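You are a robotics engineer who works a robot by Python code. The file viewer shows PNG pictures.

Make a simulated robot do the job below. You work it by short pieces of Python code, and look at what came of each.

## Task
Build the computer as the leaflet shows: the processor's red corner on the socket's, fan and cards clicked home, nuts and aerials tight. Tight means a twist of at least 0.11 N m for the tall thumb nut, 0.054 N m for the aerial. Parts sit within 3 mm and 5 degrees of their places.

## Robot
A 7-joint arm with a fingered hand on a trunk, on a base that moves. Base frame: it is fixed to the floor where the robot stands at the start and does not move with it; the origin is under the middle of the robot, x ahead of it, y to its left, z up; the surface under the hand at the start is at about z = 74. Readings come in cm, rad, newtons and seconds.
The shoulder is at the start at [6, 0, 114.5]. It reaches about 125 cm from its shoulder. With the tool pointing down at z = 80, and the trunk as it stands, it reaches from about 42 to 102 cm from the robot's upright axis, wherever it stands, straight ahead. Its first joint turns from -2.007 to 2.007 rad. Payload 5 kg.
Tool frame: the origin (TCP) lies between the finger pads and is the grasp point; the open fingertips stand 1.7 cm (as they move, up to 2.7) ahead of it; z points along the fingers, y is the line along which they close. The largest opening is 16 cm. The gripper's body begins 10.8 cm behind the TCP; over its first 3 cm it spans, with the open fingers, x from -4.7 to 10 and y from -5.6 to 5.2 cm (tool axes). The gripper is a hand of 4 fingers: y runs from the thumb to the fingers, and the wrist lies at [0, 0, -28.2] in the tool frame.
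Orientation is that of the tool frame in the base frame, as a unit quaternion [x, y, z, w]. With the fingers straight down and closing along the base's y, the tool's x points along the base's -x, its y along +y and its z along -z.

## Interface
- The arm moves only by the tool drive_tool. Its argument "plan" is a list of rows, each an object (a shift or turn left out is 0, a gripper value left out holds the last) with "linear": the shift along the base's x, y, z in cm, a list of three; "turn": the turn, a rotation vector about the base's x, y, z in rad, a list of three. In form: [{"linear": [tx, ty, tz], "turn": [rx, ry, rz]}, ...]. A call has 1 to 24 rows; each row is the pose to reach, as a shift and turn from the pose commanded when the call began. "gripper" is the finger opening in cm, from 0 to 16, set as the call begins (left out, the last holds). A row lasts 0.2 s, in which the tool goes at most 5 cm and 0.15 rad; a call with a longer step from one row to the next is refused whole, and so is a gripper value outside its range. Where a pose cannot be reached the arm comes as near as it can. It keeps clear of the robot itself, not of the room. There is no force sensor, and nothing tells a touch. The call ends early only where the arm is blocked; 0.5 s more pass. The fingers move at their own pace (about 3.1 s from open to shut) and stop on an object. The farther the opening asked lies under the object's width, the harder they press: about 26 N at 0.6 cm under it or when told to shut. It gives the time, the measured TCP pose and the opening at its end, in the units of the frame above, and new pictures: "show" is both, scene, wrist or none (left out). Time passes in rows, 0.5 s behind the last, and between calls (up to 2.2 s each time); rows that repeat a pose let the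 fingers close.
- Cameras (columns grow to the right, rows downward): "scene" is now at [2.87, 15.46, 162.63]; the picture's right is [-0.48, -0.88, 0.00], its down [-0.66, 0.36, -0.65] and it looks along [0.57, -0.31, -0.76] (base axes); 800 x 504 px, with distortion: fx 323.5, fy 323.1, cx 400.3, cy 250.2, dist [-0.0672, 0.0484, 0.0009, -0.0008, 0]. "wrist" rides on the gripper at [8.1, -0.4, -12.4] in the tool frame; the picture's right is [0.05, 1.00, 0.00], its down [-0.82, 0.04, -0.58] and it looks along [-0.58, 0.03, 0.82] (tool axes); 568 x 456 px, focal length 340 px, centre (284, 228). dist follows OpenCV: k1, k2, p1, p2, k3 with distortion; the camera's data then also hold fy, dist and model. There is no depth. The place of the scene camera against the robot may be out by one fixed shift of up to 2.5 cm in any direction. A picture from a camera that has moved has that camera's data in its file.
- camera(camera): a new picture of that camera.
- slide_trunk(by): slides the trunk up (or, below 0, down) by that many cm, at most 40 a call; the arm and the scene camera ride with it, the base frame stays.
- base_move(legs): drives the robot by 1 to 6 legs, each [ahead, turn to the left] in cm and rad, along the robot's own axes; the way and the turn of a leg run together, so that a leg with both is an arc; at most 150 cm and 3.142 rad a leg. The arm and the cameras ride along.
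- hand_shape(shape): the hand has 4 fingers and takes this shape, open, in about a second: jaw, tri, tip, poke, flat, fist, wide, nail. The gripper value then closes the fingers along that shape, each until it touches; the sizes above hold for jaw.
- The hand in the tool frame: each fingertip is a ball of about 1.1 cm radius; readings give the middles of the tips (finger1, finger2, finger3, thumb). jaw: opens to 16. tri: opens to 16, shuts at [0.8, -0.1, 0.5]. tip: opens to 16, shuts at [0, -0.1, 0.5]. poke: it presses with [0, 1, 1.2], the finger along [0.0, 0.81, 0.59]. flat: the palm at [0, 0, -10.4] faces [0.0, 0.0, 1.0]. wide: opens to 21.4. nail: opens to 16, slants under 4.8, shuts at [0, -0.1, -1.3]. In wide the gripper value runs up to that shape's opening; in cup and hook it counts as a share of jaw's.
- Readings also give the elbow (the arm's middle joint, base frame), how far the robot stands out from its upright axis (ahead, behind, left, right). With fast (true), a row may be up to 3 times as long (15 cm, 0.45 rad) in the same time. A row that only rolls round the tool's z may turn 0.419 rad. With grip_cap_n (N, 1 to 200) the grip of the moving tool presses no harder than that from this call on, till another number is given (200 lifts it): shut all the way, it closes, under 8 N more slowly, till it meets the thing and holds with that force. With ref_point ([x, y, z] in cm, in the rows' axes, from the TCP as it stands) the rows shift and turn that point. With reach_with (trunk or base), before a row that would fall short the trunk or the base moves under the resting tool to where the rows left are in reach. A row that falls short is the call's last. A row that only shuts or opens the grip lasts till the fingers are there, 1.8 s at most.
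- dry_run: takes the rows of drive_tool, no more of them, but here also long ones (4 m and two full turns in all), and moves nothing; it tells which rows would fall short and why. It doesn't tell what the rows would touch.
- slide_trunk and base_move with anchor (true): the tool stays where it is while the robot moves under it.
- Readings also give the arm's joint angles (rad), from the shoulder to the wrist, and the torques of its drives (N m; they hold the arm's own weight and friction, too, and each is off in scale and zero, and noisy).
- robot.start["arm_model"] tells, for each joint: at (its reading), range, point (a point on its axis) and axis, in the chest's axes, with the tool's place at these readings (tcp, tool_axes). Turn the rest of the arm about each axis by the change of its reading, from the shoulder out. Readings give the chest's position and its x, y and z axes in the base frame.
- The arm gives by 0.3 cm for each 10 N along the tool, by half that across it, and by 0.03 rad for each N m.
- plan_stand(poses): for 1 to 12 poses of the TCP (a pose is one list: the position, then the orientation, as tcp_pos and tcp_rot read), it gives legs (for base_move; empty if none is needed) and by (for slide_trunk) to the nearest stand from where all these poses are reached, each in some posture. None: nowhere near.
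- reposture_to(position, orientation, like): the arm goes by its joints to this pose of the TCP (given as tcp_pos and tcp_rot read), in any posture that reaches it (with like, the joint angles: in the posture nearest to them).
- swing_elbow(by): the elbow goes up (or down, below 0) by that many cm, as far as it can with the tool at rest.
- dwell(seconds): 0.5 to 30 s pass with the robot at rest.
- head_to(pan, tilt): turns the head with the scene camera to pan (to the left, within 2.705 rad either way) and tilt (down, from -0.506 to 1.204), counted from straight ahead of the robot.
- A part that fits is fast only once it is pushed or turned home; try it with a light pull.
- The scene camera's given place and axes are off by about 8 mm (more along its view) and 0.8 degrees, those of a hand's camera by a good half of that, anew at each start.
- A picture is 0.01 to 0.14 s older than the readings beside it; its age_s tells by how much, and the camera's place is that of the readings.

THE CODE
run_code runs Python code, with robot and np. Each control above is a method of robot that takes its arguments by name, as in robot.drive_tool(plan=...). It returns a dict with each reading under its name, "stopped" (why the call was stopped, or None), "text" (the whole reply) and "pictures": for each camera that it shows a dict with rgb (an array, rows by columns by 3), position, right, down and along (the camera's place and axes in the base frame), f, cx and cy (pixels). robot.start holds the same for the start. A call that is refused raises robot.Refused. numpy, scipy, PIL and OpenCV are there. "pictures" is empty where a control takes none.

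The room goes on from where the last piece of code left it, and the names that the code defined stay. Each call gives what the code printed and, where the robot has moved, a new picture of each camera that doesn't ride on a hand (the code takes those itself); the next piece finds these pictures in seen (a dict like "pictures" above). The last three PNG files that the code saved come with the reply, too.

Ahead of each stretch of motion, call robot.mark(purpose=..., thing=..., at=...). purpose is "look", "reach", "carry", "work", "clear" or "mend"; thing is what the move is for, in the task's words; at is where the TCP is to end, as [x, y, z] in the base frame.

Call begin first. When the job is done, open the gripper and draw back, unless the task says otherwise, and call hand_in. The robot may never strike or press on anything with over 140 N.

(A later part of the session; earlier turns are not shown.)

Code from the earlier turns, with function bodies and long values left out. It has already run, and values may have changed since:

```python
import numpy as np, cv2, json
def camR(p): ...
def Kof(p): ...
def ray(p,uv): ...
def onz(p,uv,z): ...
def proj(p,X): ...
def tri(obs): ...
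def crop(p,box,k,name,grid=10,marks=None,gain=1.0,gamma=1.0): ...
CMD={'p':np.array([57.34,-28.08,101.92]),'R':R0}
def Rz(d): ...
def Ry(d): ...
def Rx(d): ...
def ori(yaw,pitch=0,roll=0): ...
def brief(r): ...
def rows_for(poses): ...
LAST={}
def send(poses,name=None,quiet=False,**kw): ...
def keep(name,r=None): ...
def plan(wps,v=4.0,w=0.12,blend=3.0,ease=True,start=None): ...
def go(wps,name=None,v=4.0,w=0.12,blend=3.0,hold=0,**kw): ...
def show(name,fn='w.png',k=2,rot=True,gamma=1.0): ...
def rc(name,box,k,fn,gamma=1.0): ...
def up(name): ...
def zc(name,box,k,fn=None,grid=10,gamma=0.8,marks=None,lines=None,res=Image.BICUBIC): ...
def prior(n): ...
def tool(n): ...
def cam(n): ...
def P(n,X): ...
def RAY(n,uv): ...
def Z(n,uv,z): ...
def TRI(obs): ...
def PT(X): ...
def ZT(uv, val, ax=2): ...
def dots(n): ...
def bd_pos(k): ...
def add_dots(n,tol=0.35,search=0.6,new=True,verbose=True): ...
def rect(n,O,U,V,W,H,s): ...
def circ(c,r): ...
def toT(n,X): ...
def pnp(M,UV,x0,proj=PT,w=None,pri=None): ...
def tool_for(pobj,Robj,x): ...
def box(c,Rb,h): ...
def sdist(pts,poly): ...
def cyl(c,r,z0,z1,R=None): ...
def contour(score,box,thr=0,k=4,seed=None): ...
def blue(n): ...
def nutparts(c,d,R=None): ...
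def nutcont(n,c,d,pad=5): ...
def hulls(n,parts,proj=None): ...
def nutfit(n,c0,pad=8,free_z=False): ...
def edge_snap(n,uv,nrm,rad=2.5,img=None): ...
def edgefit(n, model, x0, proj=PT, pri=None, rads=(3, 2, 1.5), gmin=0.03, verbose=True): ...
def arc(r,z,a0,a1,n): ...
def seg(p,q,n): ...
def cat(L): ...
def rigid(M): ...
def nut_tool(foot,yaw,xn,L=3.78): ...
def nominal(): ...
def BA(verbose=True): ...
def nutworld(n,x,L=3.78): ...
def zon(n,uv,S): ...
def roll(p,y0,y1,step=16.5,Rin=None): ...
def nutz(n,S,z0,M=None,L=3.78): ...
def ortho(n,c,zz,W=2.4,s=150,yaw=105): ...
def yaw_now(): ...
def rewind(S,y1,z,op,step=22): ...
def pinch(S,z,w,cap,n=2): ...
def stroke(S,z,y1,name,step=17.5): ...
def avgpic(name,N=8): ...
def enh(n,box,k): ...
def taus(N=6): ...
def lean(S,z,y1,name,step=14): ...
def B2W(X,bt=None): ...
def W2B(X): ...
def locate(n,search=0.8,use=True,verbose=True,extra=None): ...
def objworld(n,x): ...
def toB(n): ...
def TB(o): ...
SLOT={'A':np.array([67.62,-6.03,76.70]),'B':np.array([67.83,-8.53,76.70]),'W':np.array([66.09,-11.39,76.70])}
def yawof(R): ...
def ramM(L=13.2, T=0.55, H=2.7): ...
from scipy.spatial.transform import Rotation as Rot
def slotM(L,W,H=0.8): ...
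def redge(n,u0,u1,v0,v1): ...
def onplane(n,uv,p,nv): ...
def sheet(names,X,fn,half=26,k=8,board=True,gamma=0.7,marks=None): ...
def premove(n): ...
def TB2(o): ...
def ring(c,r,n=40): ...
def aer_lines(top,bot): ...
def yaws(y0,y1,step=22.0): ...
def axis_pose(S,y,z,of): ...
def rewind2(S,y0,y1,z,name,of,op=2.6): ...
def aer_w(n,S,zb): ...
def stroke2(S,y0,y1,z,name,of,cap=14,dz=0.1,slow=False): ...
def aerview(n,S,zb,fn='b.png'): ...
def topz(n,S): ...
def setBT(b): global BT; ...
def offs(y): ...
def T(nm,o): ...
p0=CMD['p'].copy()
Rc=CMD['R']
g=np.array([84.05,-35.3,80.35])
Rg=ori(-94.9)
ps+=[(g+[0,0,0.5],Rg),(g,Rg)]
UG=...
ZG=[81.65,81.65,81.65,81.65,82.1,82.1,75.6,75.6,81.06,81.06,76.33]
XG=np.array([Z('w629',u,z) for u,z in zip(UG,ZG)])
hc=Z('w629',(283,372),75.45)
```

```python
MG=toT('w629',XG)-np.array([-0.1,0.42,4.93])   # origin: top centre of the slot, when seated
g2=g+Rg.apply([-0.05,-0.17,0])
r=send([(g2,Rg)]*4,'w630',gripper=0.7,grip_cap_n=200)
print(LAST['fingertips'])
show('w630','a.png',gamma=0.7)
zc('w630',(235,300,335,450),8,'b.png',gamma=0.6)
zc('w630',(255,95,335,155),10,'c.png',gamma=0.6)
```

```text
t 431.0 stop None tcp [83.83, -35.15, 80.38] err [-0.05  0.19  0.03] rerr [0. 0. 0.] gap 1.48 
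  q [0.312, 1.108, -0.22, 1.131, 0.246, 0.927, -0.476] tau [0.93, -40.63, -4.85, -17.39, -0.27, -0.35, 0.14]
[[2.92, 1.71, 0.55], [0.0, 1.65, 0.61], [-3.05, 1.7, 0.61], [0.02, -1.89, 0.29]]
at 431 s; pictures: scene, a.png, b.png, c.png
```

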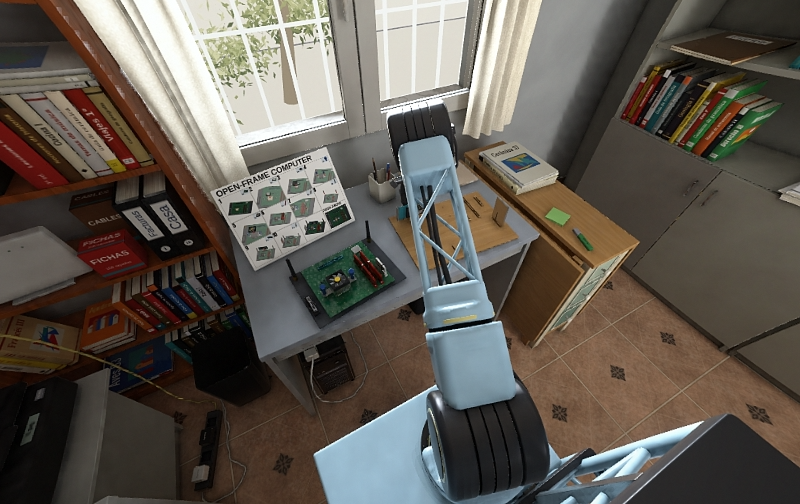

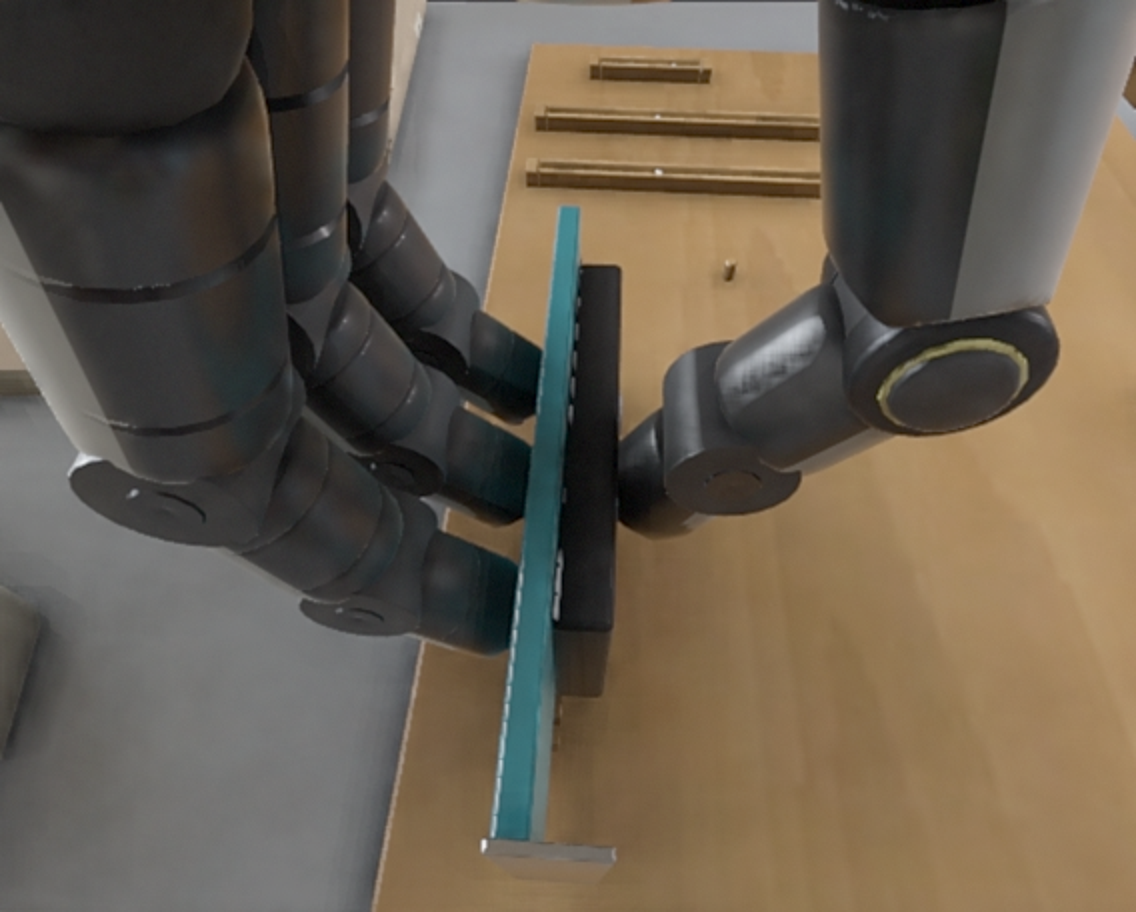

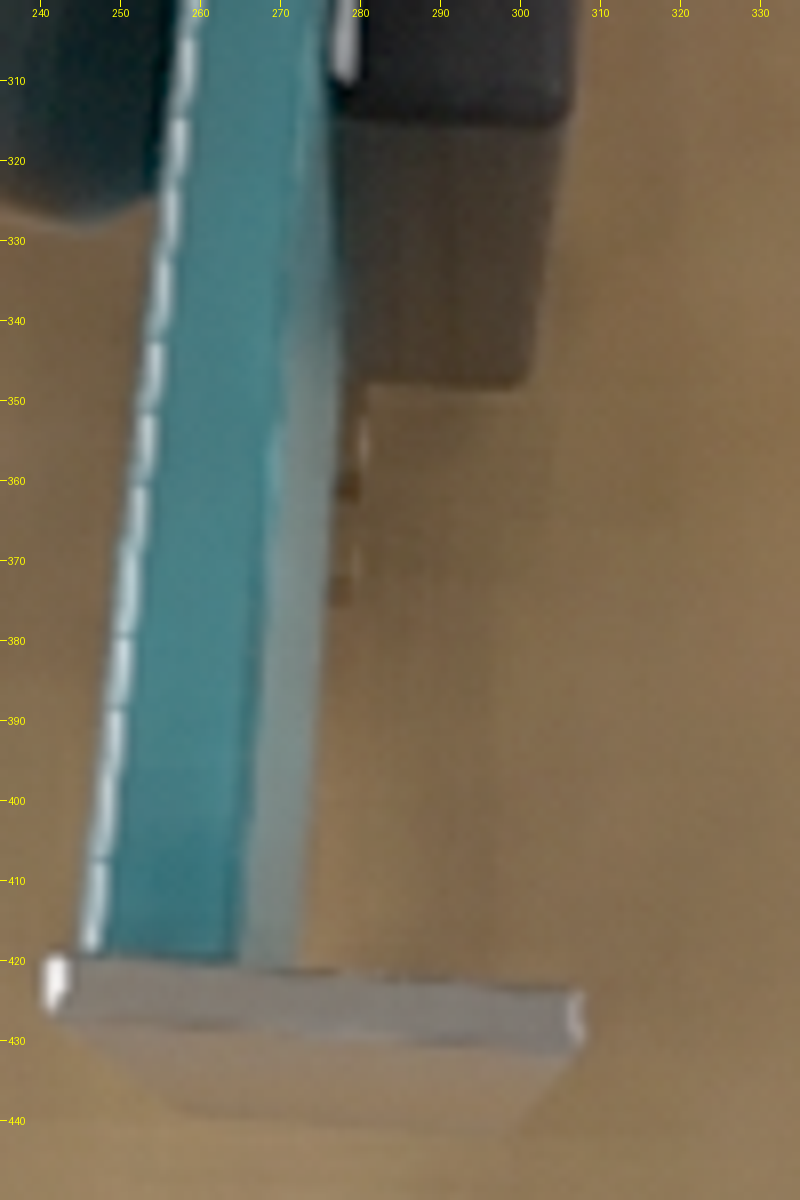

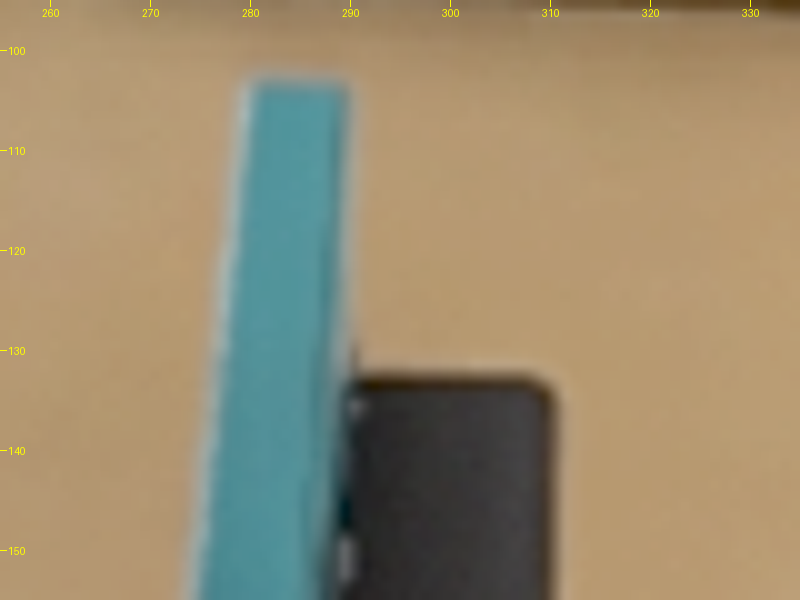

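```python
SG=np.ravel(B2W(SLOT['G'])); print(SG)
Rb=ori(-82.75,0,0.5)
h=SG+[0,0,1.4]-Rb.apply([-0.08,0.55,4.9])-np.array([0.08,0.05,0.03])
robot.mark(purpose='carry',thing='graphics card',at=[h[0],h[1],81.6])
p0=CMD['p'].copy()
poses=[(p0+[0,0,d],Rg) for d in (0.25,0.8,1.8)]
rest=plan([(p0+[0,1.5,8],Rg),([82.5,-25,93.3],ori(-91)),([78.3,-3.5,93.3],ori(-84)),(h+[0,0,7],Rb),(h+[0,0,1.3],Rb)],v=4.0,start=poses[-1])
rest+=[(h+[0,0,0.4],Rb),(h,Rb)]
for p,R in rest: print(np.round(p,1),end=' ')
print(len(poses+rest))
```

```text
[76.84  3.12 76.7 ]
[ 83.9 -35.   83.4] [ 83.8 -34.1  86.6] [ 83.6 -31.9  89.4] [ 83.1 -28.6  91.3] [ 82.5 -25.2  92.8] [ 81.8 -21.5  93.3] [ 81.1 -17.7  93.3] [ 80.3 -13.9  93.3] [ 79.6 -10.2  93.3] [78.9 -6.4 93.3] [78.  -2.7 92.7] [77.   0.6 91.2] [76.3  2.7 88.7] [76.2  3.1 85.5] [76.2  3.1 84.3] [76.2  3.1 83.4] [76.2  3.1 83. ] 20
at 431 s; pictures: none, as the robot has not moved
```

```python
r=send(poses+rest,'w631')
print(LAST['fingertips'])
locate('w631'); SG=np.ravel(B2W(SLOT['G'])); print(toT('w631',SG))
show('w631','a.png',gamma=0.7)
zc('w631',(235,300,335,450),8,'b.png',gamma=0.6)
zc('w631',(255,95,335,155),10,'c.png',gamma=0.6)
```

```text
t 435.4 stop None tcp [76.25, 3.2, 83.02] err [0.08 0.12 0.05] rerr [ 0.    0.01 -0.  ] gap 1.41 
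  q [-0.155, 0.819, -0.154, 1.691, 0.194, 0.642, -0.23] tau [0.5, -34.37, -2.99, -14.99, -0.19, -0.67, 0.13]
[[2.92, 1.71, 0.55], [0.0, 1.65, 0.61], [-3.05, 1.7, 0.61], [0.02, -1.89, 0.29]]
w631 matched 11 of 12 board [-0.96  0.39  2.27] mean [-0.97  0.37  2.26] tool-cmd [ 0.14  0.2  -0.02] [ 0.    0.01 -0.  ]
[-0.23  0.49  6.24]
at 435 s; pictures: scene, a.png, b.png, c.png
```

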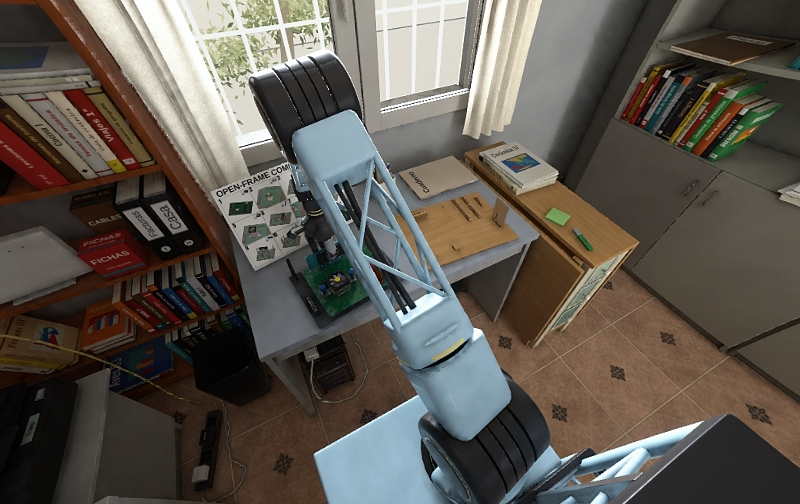

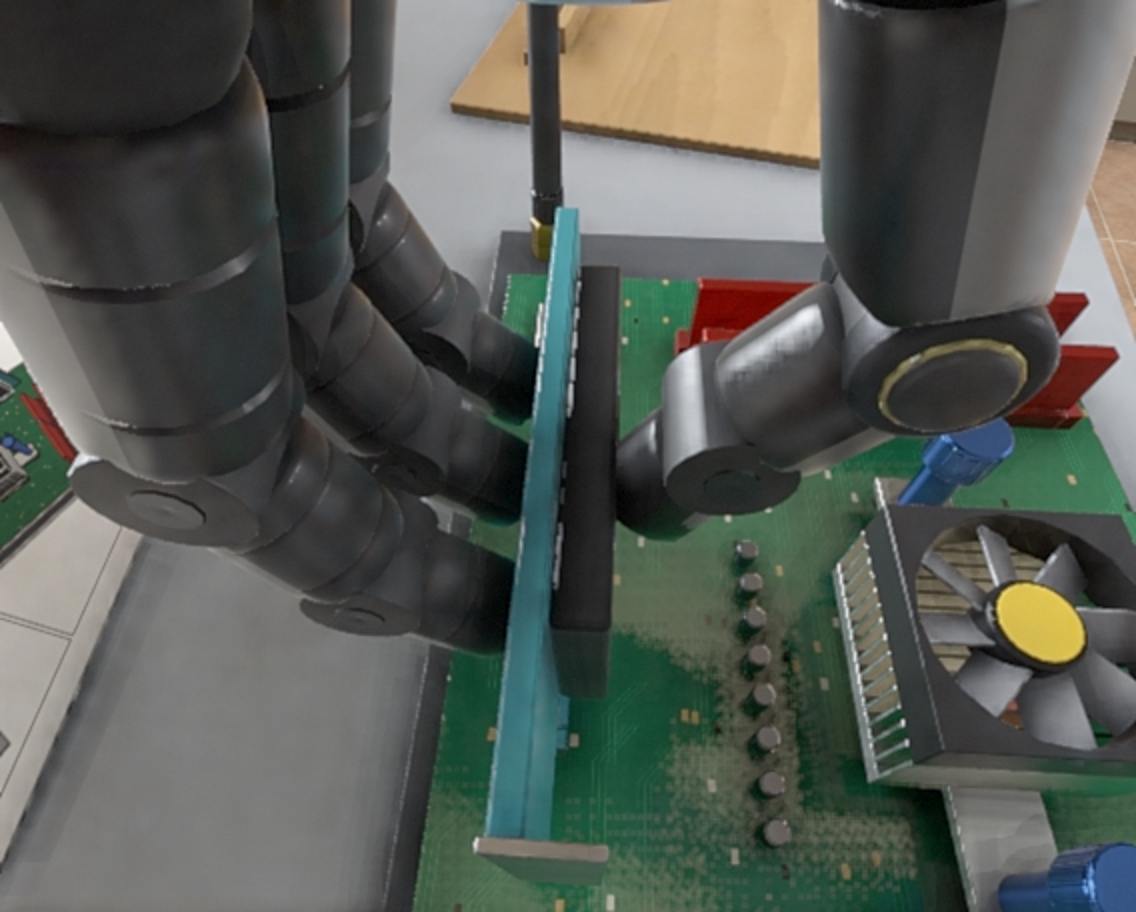

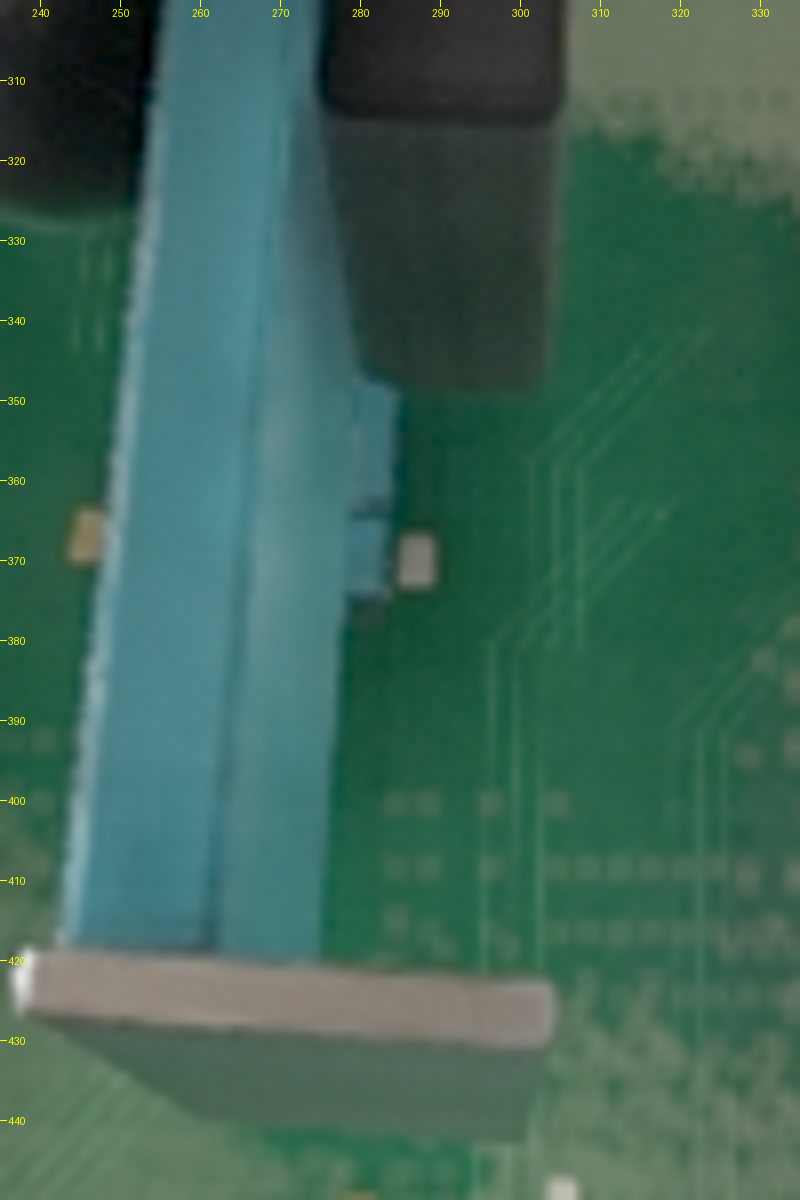

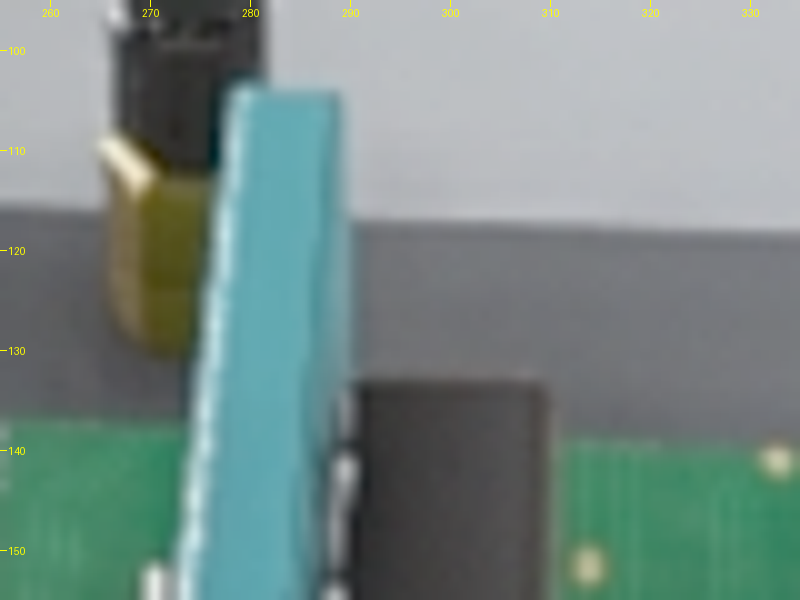

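```python
U631=[(278,103.4),(288.7,103.8),(242,418),(261.7,419.5),(236.7,426.5),(304,431),(259,439.7),(300.7,442.7),(310.5,133),(305.7,315.7),(303.3,349)]
xg=pnp(MG,np.array(U631),np.array([-0.1,0.5,4.9,0,0,0]))
sc=Z('w631',(283.3,374.7),76.7); print('slot corner',toT('w631',sc))
t,R=tool('w631'); print(np.degrees((R*CMD['R'].inv()).as_rotvec()))
ys=np.radians(97.26); ax=np.array([np.cos(ys),np.sin(ys),0]); print('slot axis in tool',R.inv().apply(ax),'down',R.inv().apply([0,0,-1]))
print('model corner',toT('w631',SG+4.925*ax+0.51*np.array([-np.sin(ys),np.cos(ys),0])))
```

```text
pos [-0.05  0.49  4.83] rot deg [1.76 0.13 0.23] sd [0.01 0.01 0.02] [0.11 0.09 0.05] res 1.06
slot corner [ 4.66 -0.09  6.25]
[ 0.01  0.29 -0.08]
slot axis in tool [ 1. -0.  0.] down [-0. -0.  1.]
model corner [ 4.7  -0.02  6.25]
at 435 s; pictures: none, as the robot has not moved
```

```python
slot_c=CMD['p']+CMD['R'].apply([-0.23,0.43,6.24])
Rb=ori(-82.48,0,1.9)
tgt=slot_c-Rb.apply(xg[:3]); print(tgt,CMD['p'])
r=send([(tgt+[0,0,1.0],Rb),(tgt+[0,0,0.7],Rb),(tgt+[0,0,0.6],Rb)],'w632')
locate('w632'); SG=np.ravel(B2W(SLOT['G'])); t,R=tool('w632')
print('slot in card frame',Rot.from_rotvec(xg[3:]).inv().apply(toT('w632',SG)-xg[:3]), np.degrees((R*Rot.from_rotvec(xg[3:])*ori(-82.74).inv()).as_rotvec()))
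zc('w632',(255,335,315,395),14,'b.png',gamma=0.6)
```

```text
[76.03  2.88 81.54] [76.17  3.08 82.97]
t 436.3 stop None tcp [75.9, 2.91, 82.18] err [-0.13  0.03  0.04] rerr [-0.  0.  0.] gap 1.41 
  q [-0.148, 0.817, -0.147, 1.717, 0.195, 0.586, -0.246] tau [-0.04, -34.03, -3.27, -14.61, -0.24, -0.65, 0.19]
w632 matched 10 of 14 board [-1.13  0.4   2.31] mean [-0.98  0.37  2.27] tool-cmd [0.16 0.1  0.1 ] [-0.  0.  0.]
slot in card frame [0.12 0.02 0.73] [ 0.03 -0.12  0.12]
at 436 s; pictures: scene, b.png
```

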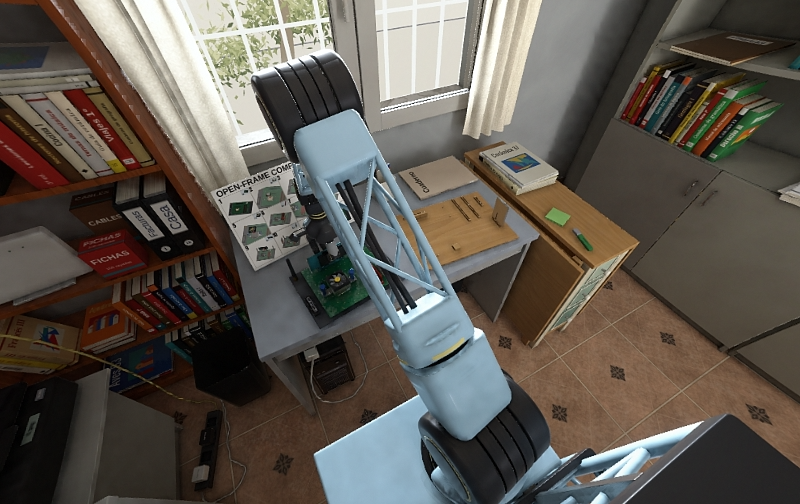

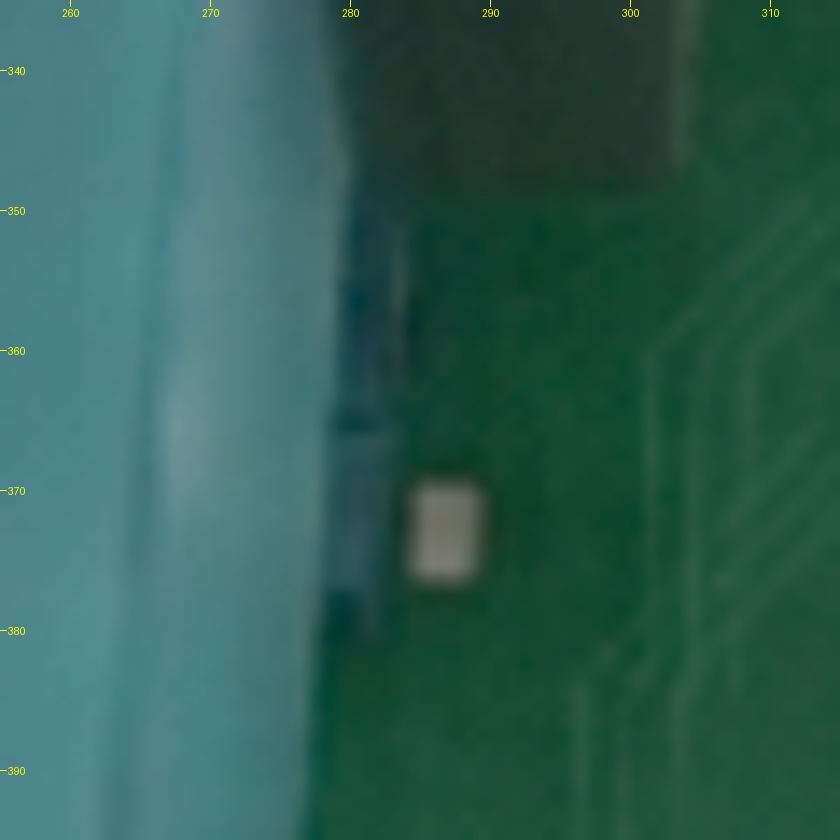

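```python
def cardframe(n,X,x): return Rot.from_rotvec(x[3:]).inv().apply(toT(n,X)-x[:3])
print('corner',cardframe('w632',Z('w632',(282.5,377),76.7),xg),'want [4.89,-0.5]')
p1=CMD['p']+Rb.apply([0.09,-0.02,0])
r=send([(p1+[0,0,-0.1],Rb),(p1+[0,0,-0.45],Rb),(p1+[0,0,-0.8],Rb)],'w633')
locate('w633'); print(cardframe('w633',SG,xg))
zc('w633',(235,300,335,450),8,'b.png',gamma=0.6,marks=np.array(U631))
```

```text
corner [ 4.96 -0.55  0.73] want [4.89,-0.5]
t 437.1 stop None tcp [76.14, 2.93, 81.89] err [ 0.14 -0.04  0.55] rerr [-0. -0.  0.] gap 1.46 
  q [-0.145, 0.824, -0.143, 1.719, 0.199, 0.576, -0.25] tau [0.14, -29.33, -1.79, -11.42, -0.18, -0.65, 0.1]
w633 matched 10 of 17 board [-1.03  0.37  2.18] mean [-0.98  0.37  2.26] tool-cmd [0.14 0.03 0.48] [-0. -0.  0.]
[0.1  0.05 0.31]
at 437 s; pictures: scene, b.png
```

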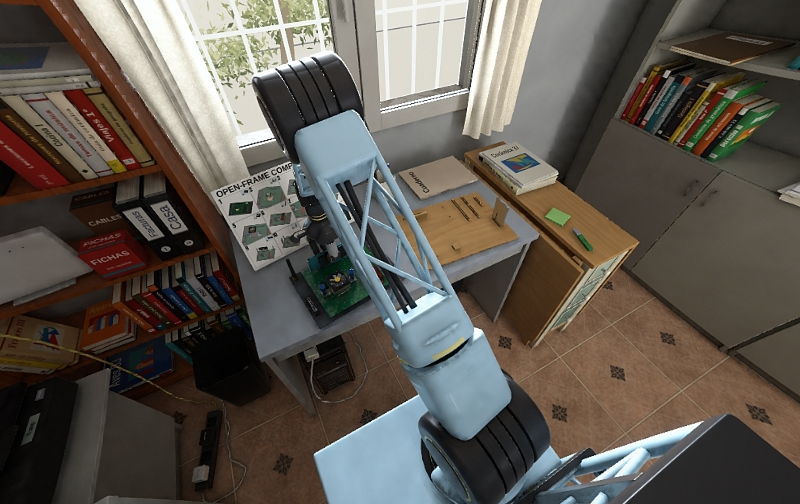

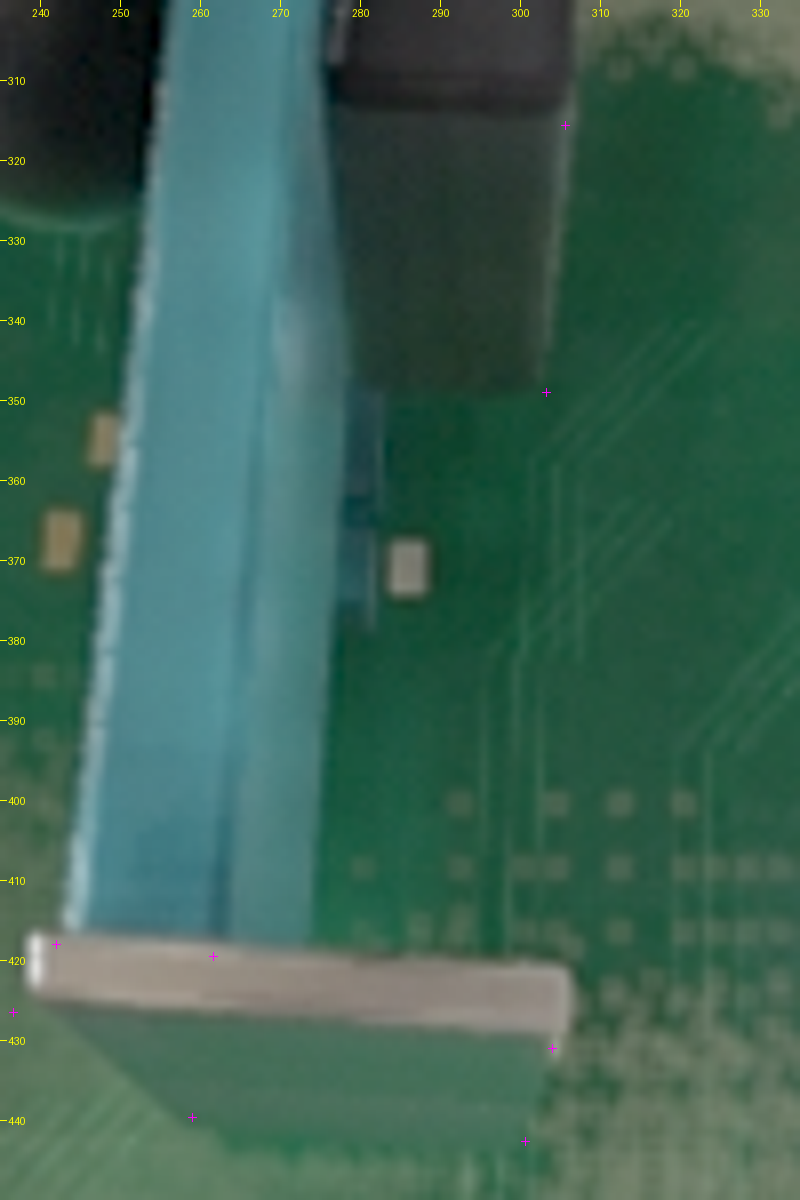

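```python
zc('w633',(255,95,335,155),10,'c.png',gamma=0.6,marks=np.array(U631))
zc('w633',(225,405,325,456),10,'b.png',gamma=0.6,marks=np.array(U631))
```

```text
at 437 s; pictures: c.png, b.png
```

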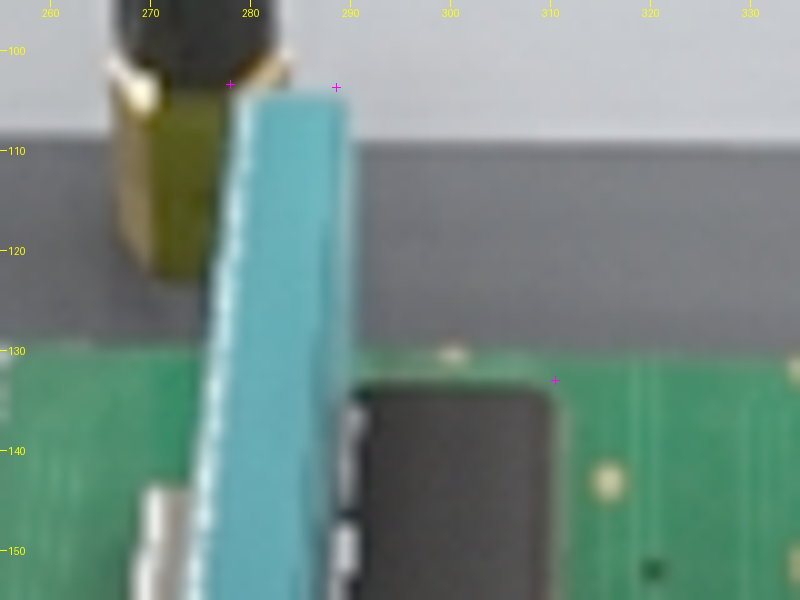

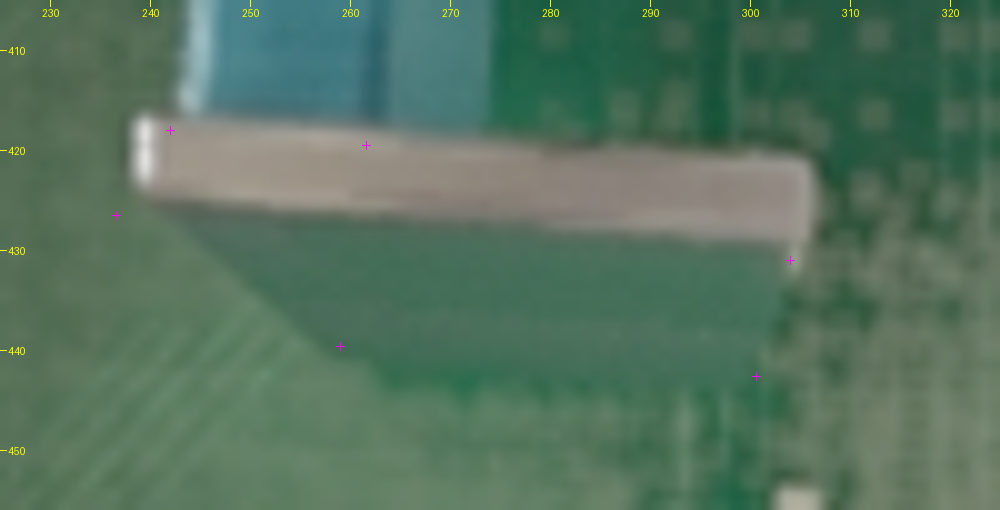

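```python
U633=[(278.7,104),(289.5,104.4),(243,416.3),(262.7,417.8),(238.3,424.3),(306.3,429),(258.3,440.3),(300.3,443.3),(311.3,133.5),(306.7,314.3),(302.5,349.5)]
xg2=pnp(MG,np.array(U633),xg)
t,R=tool('w633')
print(cardframe('w633',SG,xg2),cardframe('w633',Z('w633',(281.5,375.3),76.7),xg2), np.degrees((R*Rot.from_rotvec(xg2[3:])*ori(-82.74).inv()).as_rotvec()))
```

```text
pos [-0.02  0.52  4.8 ] rot deg [1.1  0.79 0.22] sd [0.01 0.01 0.02] [0.11 0.08 0.05] res 0.98
[0.06 0.02 0.34] [ 4.92 -0.54  0.39] [ 0.88 -0.85  0.16]
at 437 s; pictures: none, as the robot has not moved
```

```python
robot.mark(purpose='work',thing='graphics card',at=[76.05,3.0,81.3])
p1=CMD['p']+Rb.apply([0.06,-0.05,0])
r=send([(p1+[0,0,-0.2],Rb),(p1+[0,0,-0.55],Rb),(p1+[0,0,-0.9],Rb),(p1+[0,0,-1.25],Rb)],'w634')
print(LAST['fingertips'])
locate('w634')
zc('w634',(235,300,335,456),8,'b.png',gamma=0.6,marks=np.array(U633))
zc('w634',(255,85,335,145),10,'c.png',gamma=0.6,marks=np.array(U633))
```

```text
t 438.3 stop None tcp [76.12, 3.12, 81.45] err [0.18 0.1  1.36] rerr [-0.   -0.01  0.  ] gap 1.5 
  q [-0.145, 0.831, -0.141, 1.721, 0.197, 0.562, -0.248] tau [0.32, -19.27, -0.87, -5.77, -0.24, -0.84, 0.12]
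[[2.92, 1.71, 0.55], [-0.05, 1.66, 0.46], [-2.96, 1.63, 0.6], [0.02, -1.89, 0.29]]
w634 matched 11 of 15 board [-0.98  0.4   2.34] mean [-0.98  0.37  2.26] tool-cmd [0.17 0.08 1.31] [-0.   -0.01  0.  ]
at 438 s; pictures: scene, b.png, c.png
```

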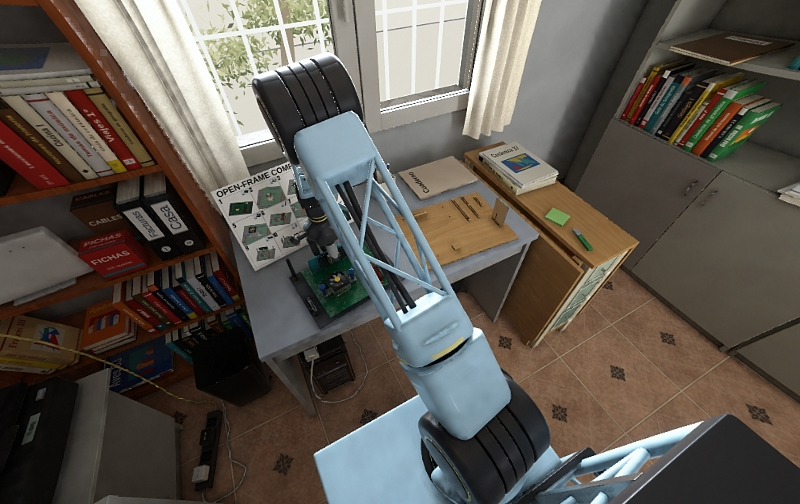

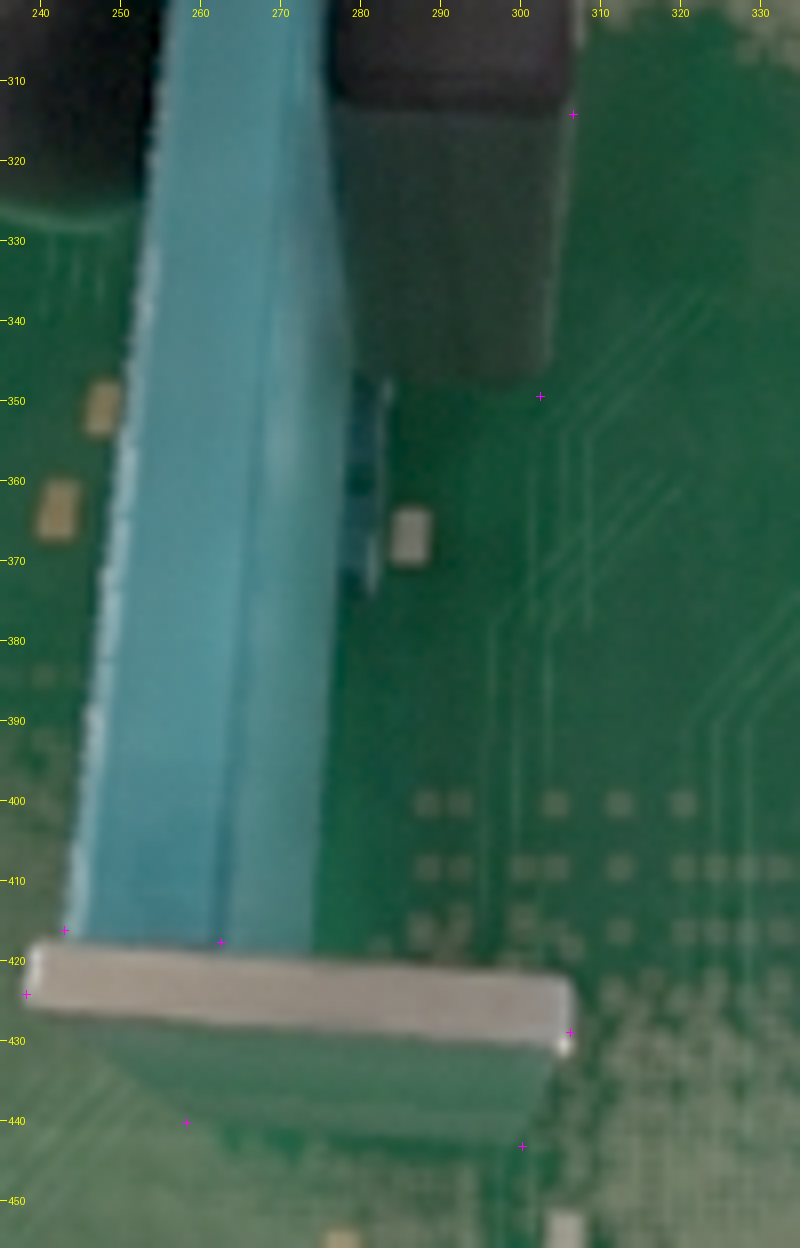

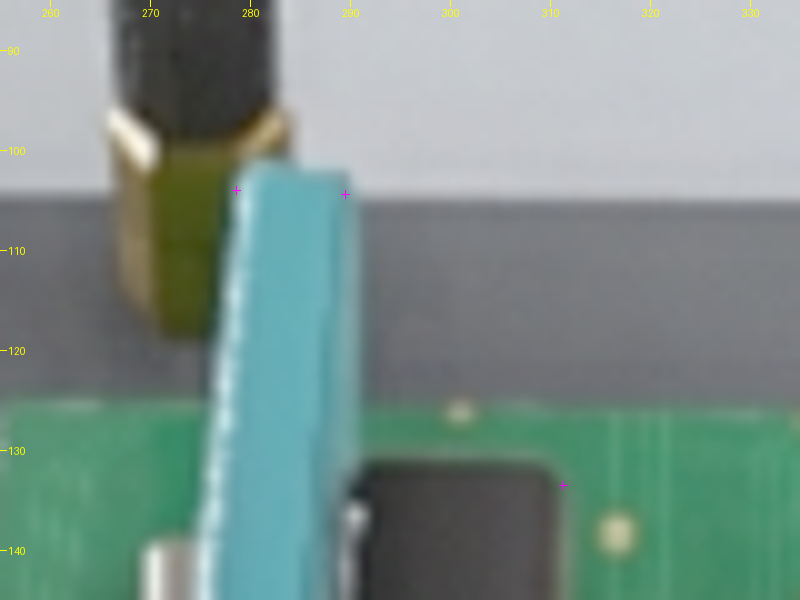

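```python
U634=[(278.8,101.5),(289.7,101.9),(242.8,417.3),(262.6,418.8),(238.3,425.5),(306.3,430.5),(258.5,439),(300.5,442),(311.5,131),(306.7,314.3),(303,347.7)]
xg3=pnp(MG,np.array(U634),xg)
t,R=tool('w634')
print(cardframe('w634',SG,xg3),cardframe('w634',Z('w634',(282,371.3),76.7),xg3), np.degrees((R*Rot.from_rotvec(xg3[3:])*ori(-82.74).inv()).as_rotvec()))
```

```text
pos [-0.07  0.51  4.71] rot deg [1.18 0.07 0.24] sd [0.01 0.01 0.02] [0.11 0.08 0.05] res 0.87
[0.02 0.02 0.01] [ 4.89 -0.56 -0.01] [ 0.12 -1.26  0.13]
at 438 s; pictures: none, as the robot has not moved
```

```python
p1=CMD['p'].copy()
r=send([(p1+[0,0,0.5],Rb),(p1+[0,0,1.0],Rb),(p1+[0.03,0,1.33],Rb)],'w635')
p1=CMD['p'].copy()
r=send([(p1+[0,0,0.1],Rb),(p1+[0,0,0.35],Rb),(p1+[0,0,0.55],Rb),(p1+[0,0,0.65],Rb)],'w636',grip_cap_n=7)
locate('w636')
zc('w636',(235,300,335,456),8,'b.png',gamma=0.6,marks=np.array(U634))
zc('w636',(255,85,335,145),10,'c.png',gamma=0.6,marks=np.array(U634))
```

```text
t 439.3 stop None tcp [75.91, 3.04, 81.59] err [-0.06  0.02  0.17] rerr [ 0. -0.  0.] gap 1.46 
  q [-0.147, 0.826, -0.141, 1.723, 0.195, 0.569, -0.244] tau [-0.79, -32.18, -1.81, -12.8, -0.2, 0.23, 0.16]
t 440.6 stop None tcp [76.02, 3.23, 81.92] err [ 0.05  0.21 -0.15] rerr [-0.  0.  0.] gap 1.25 
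  q [-0.148, 0.82, -0.143, 1.721, 0.194, 0.581, -0.243] tau [0.33, -37.6, -4.1, -16.48, -0.22, -0.28, 0.22]
w636 matched 9 of 15 board [-1.06  0.44  2.29] mean [-0.99  0.38  2.27] tool-cmd [ 0.13  0.13 -0.16] [-0.  0.  0.]
at 441 s; pictures: scene, b.png, c.png
```

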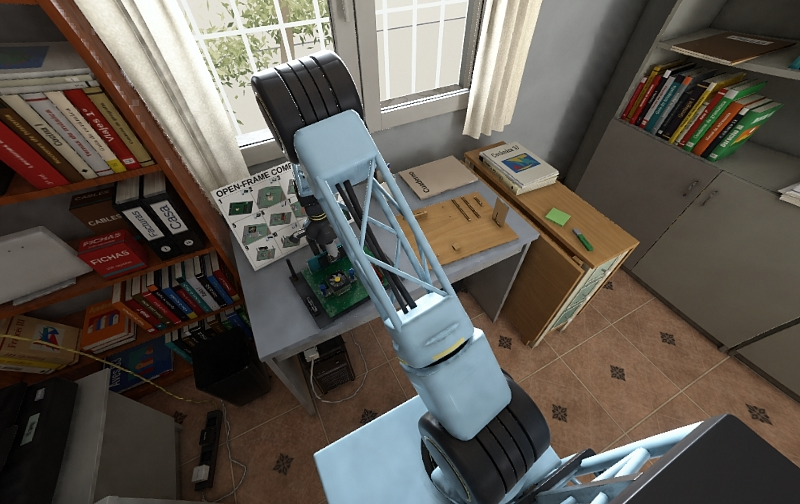

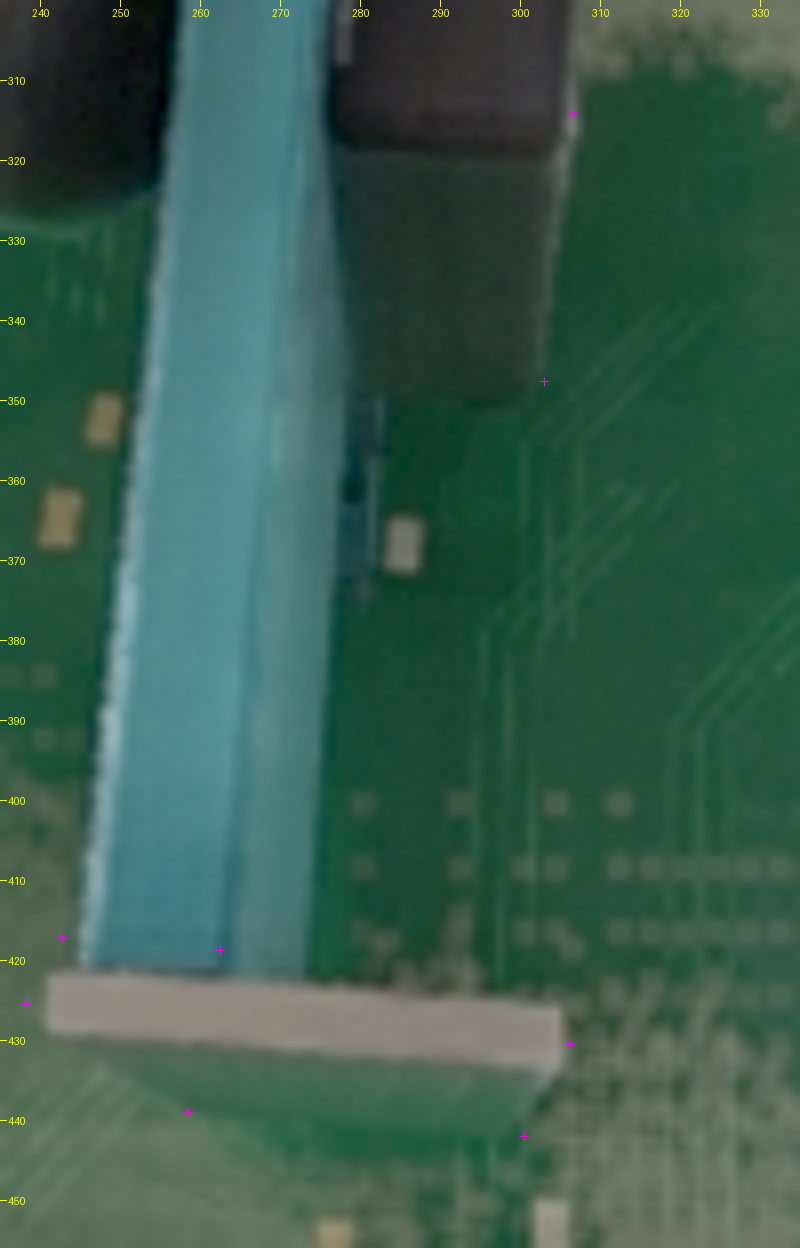

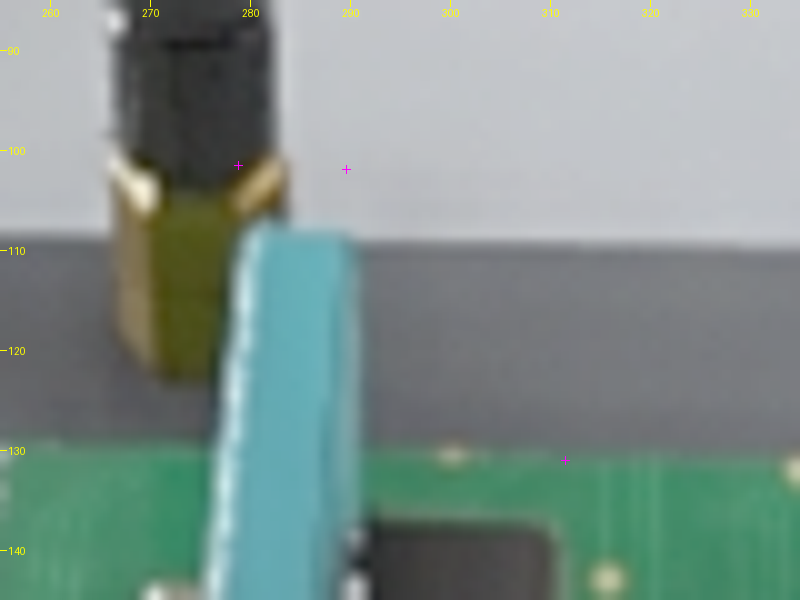

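```python
U636=[(279.7,107.6),(290,108),(244.7,420.8),(263.7,422),(240.7,429),(305.5,433.5),(258.7,439),(299.5,442),(311,137),(306.3,319.8),(302,351)]
xg4=pnp(MG,np.array(U636),xg)
t,R=tool('w636')
print(cardframe('w636',SG,xg4), np.degrees((R*Rot.from_rotvec(xg4[3:])*ori(-82.74).inv()).as_rotvec()))
zc('w43',(170,310,315,445),8,'a.png',gamma=0.7)
zc('w611',(0,225,140,285),9,'b.png',gamma=0.7)
show('w612','c.png',gamma=0.7)
```

```text
pos [-0.09  0.52  5.14] rot deg [ 0.82 -0.47  0.29] sd [0.01 0.01 0.02] [0.11 0.09 0.05] res 0.89
[-0.01  0.03  0.09] [-0.43 -1.11  0.1 ]
at 441 s; pictures: a.png, b.png, c.png
```

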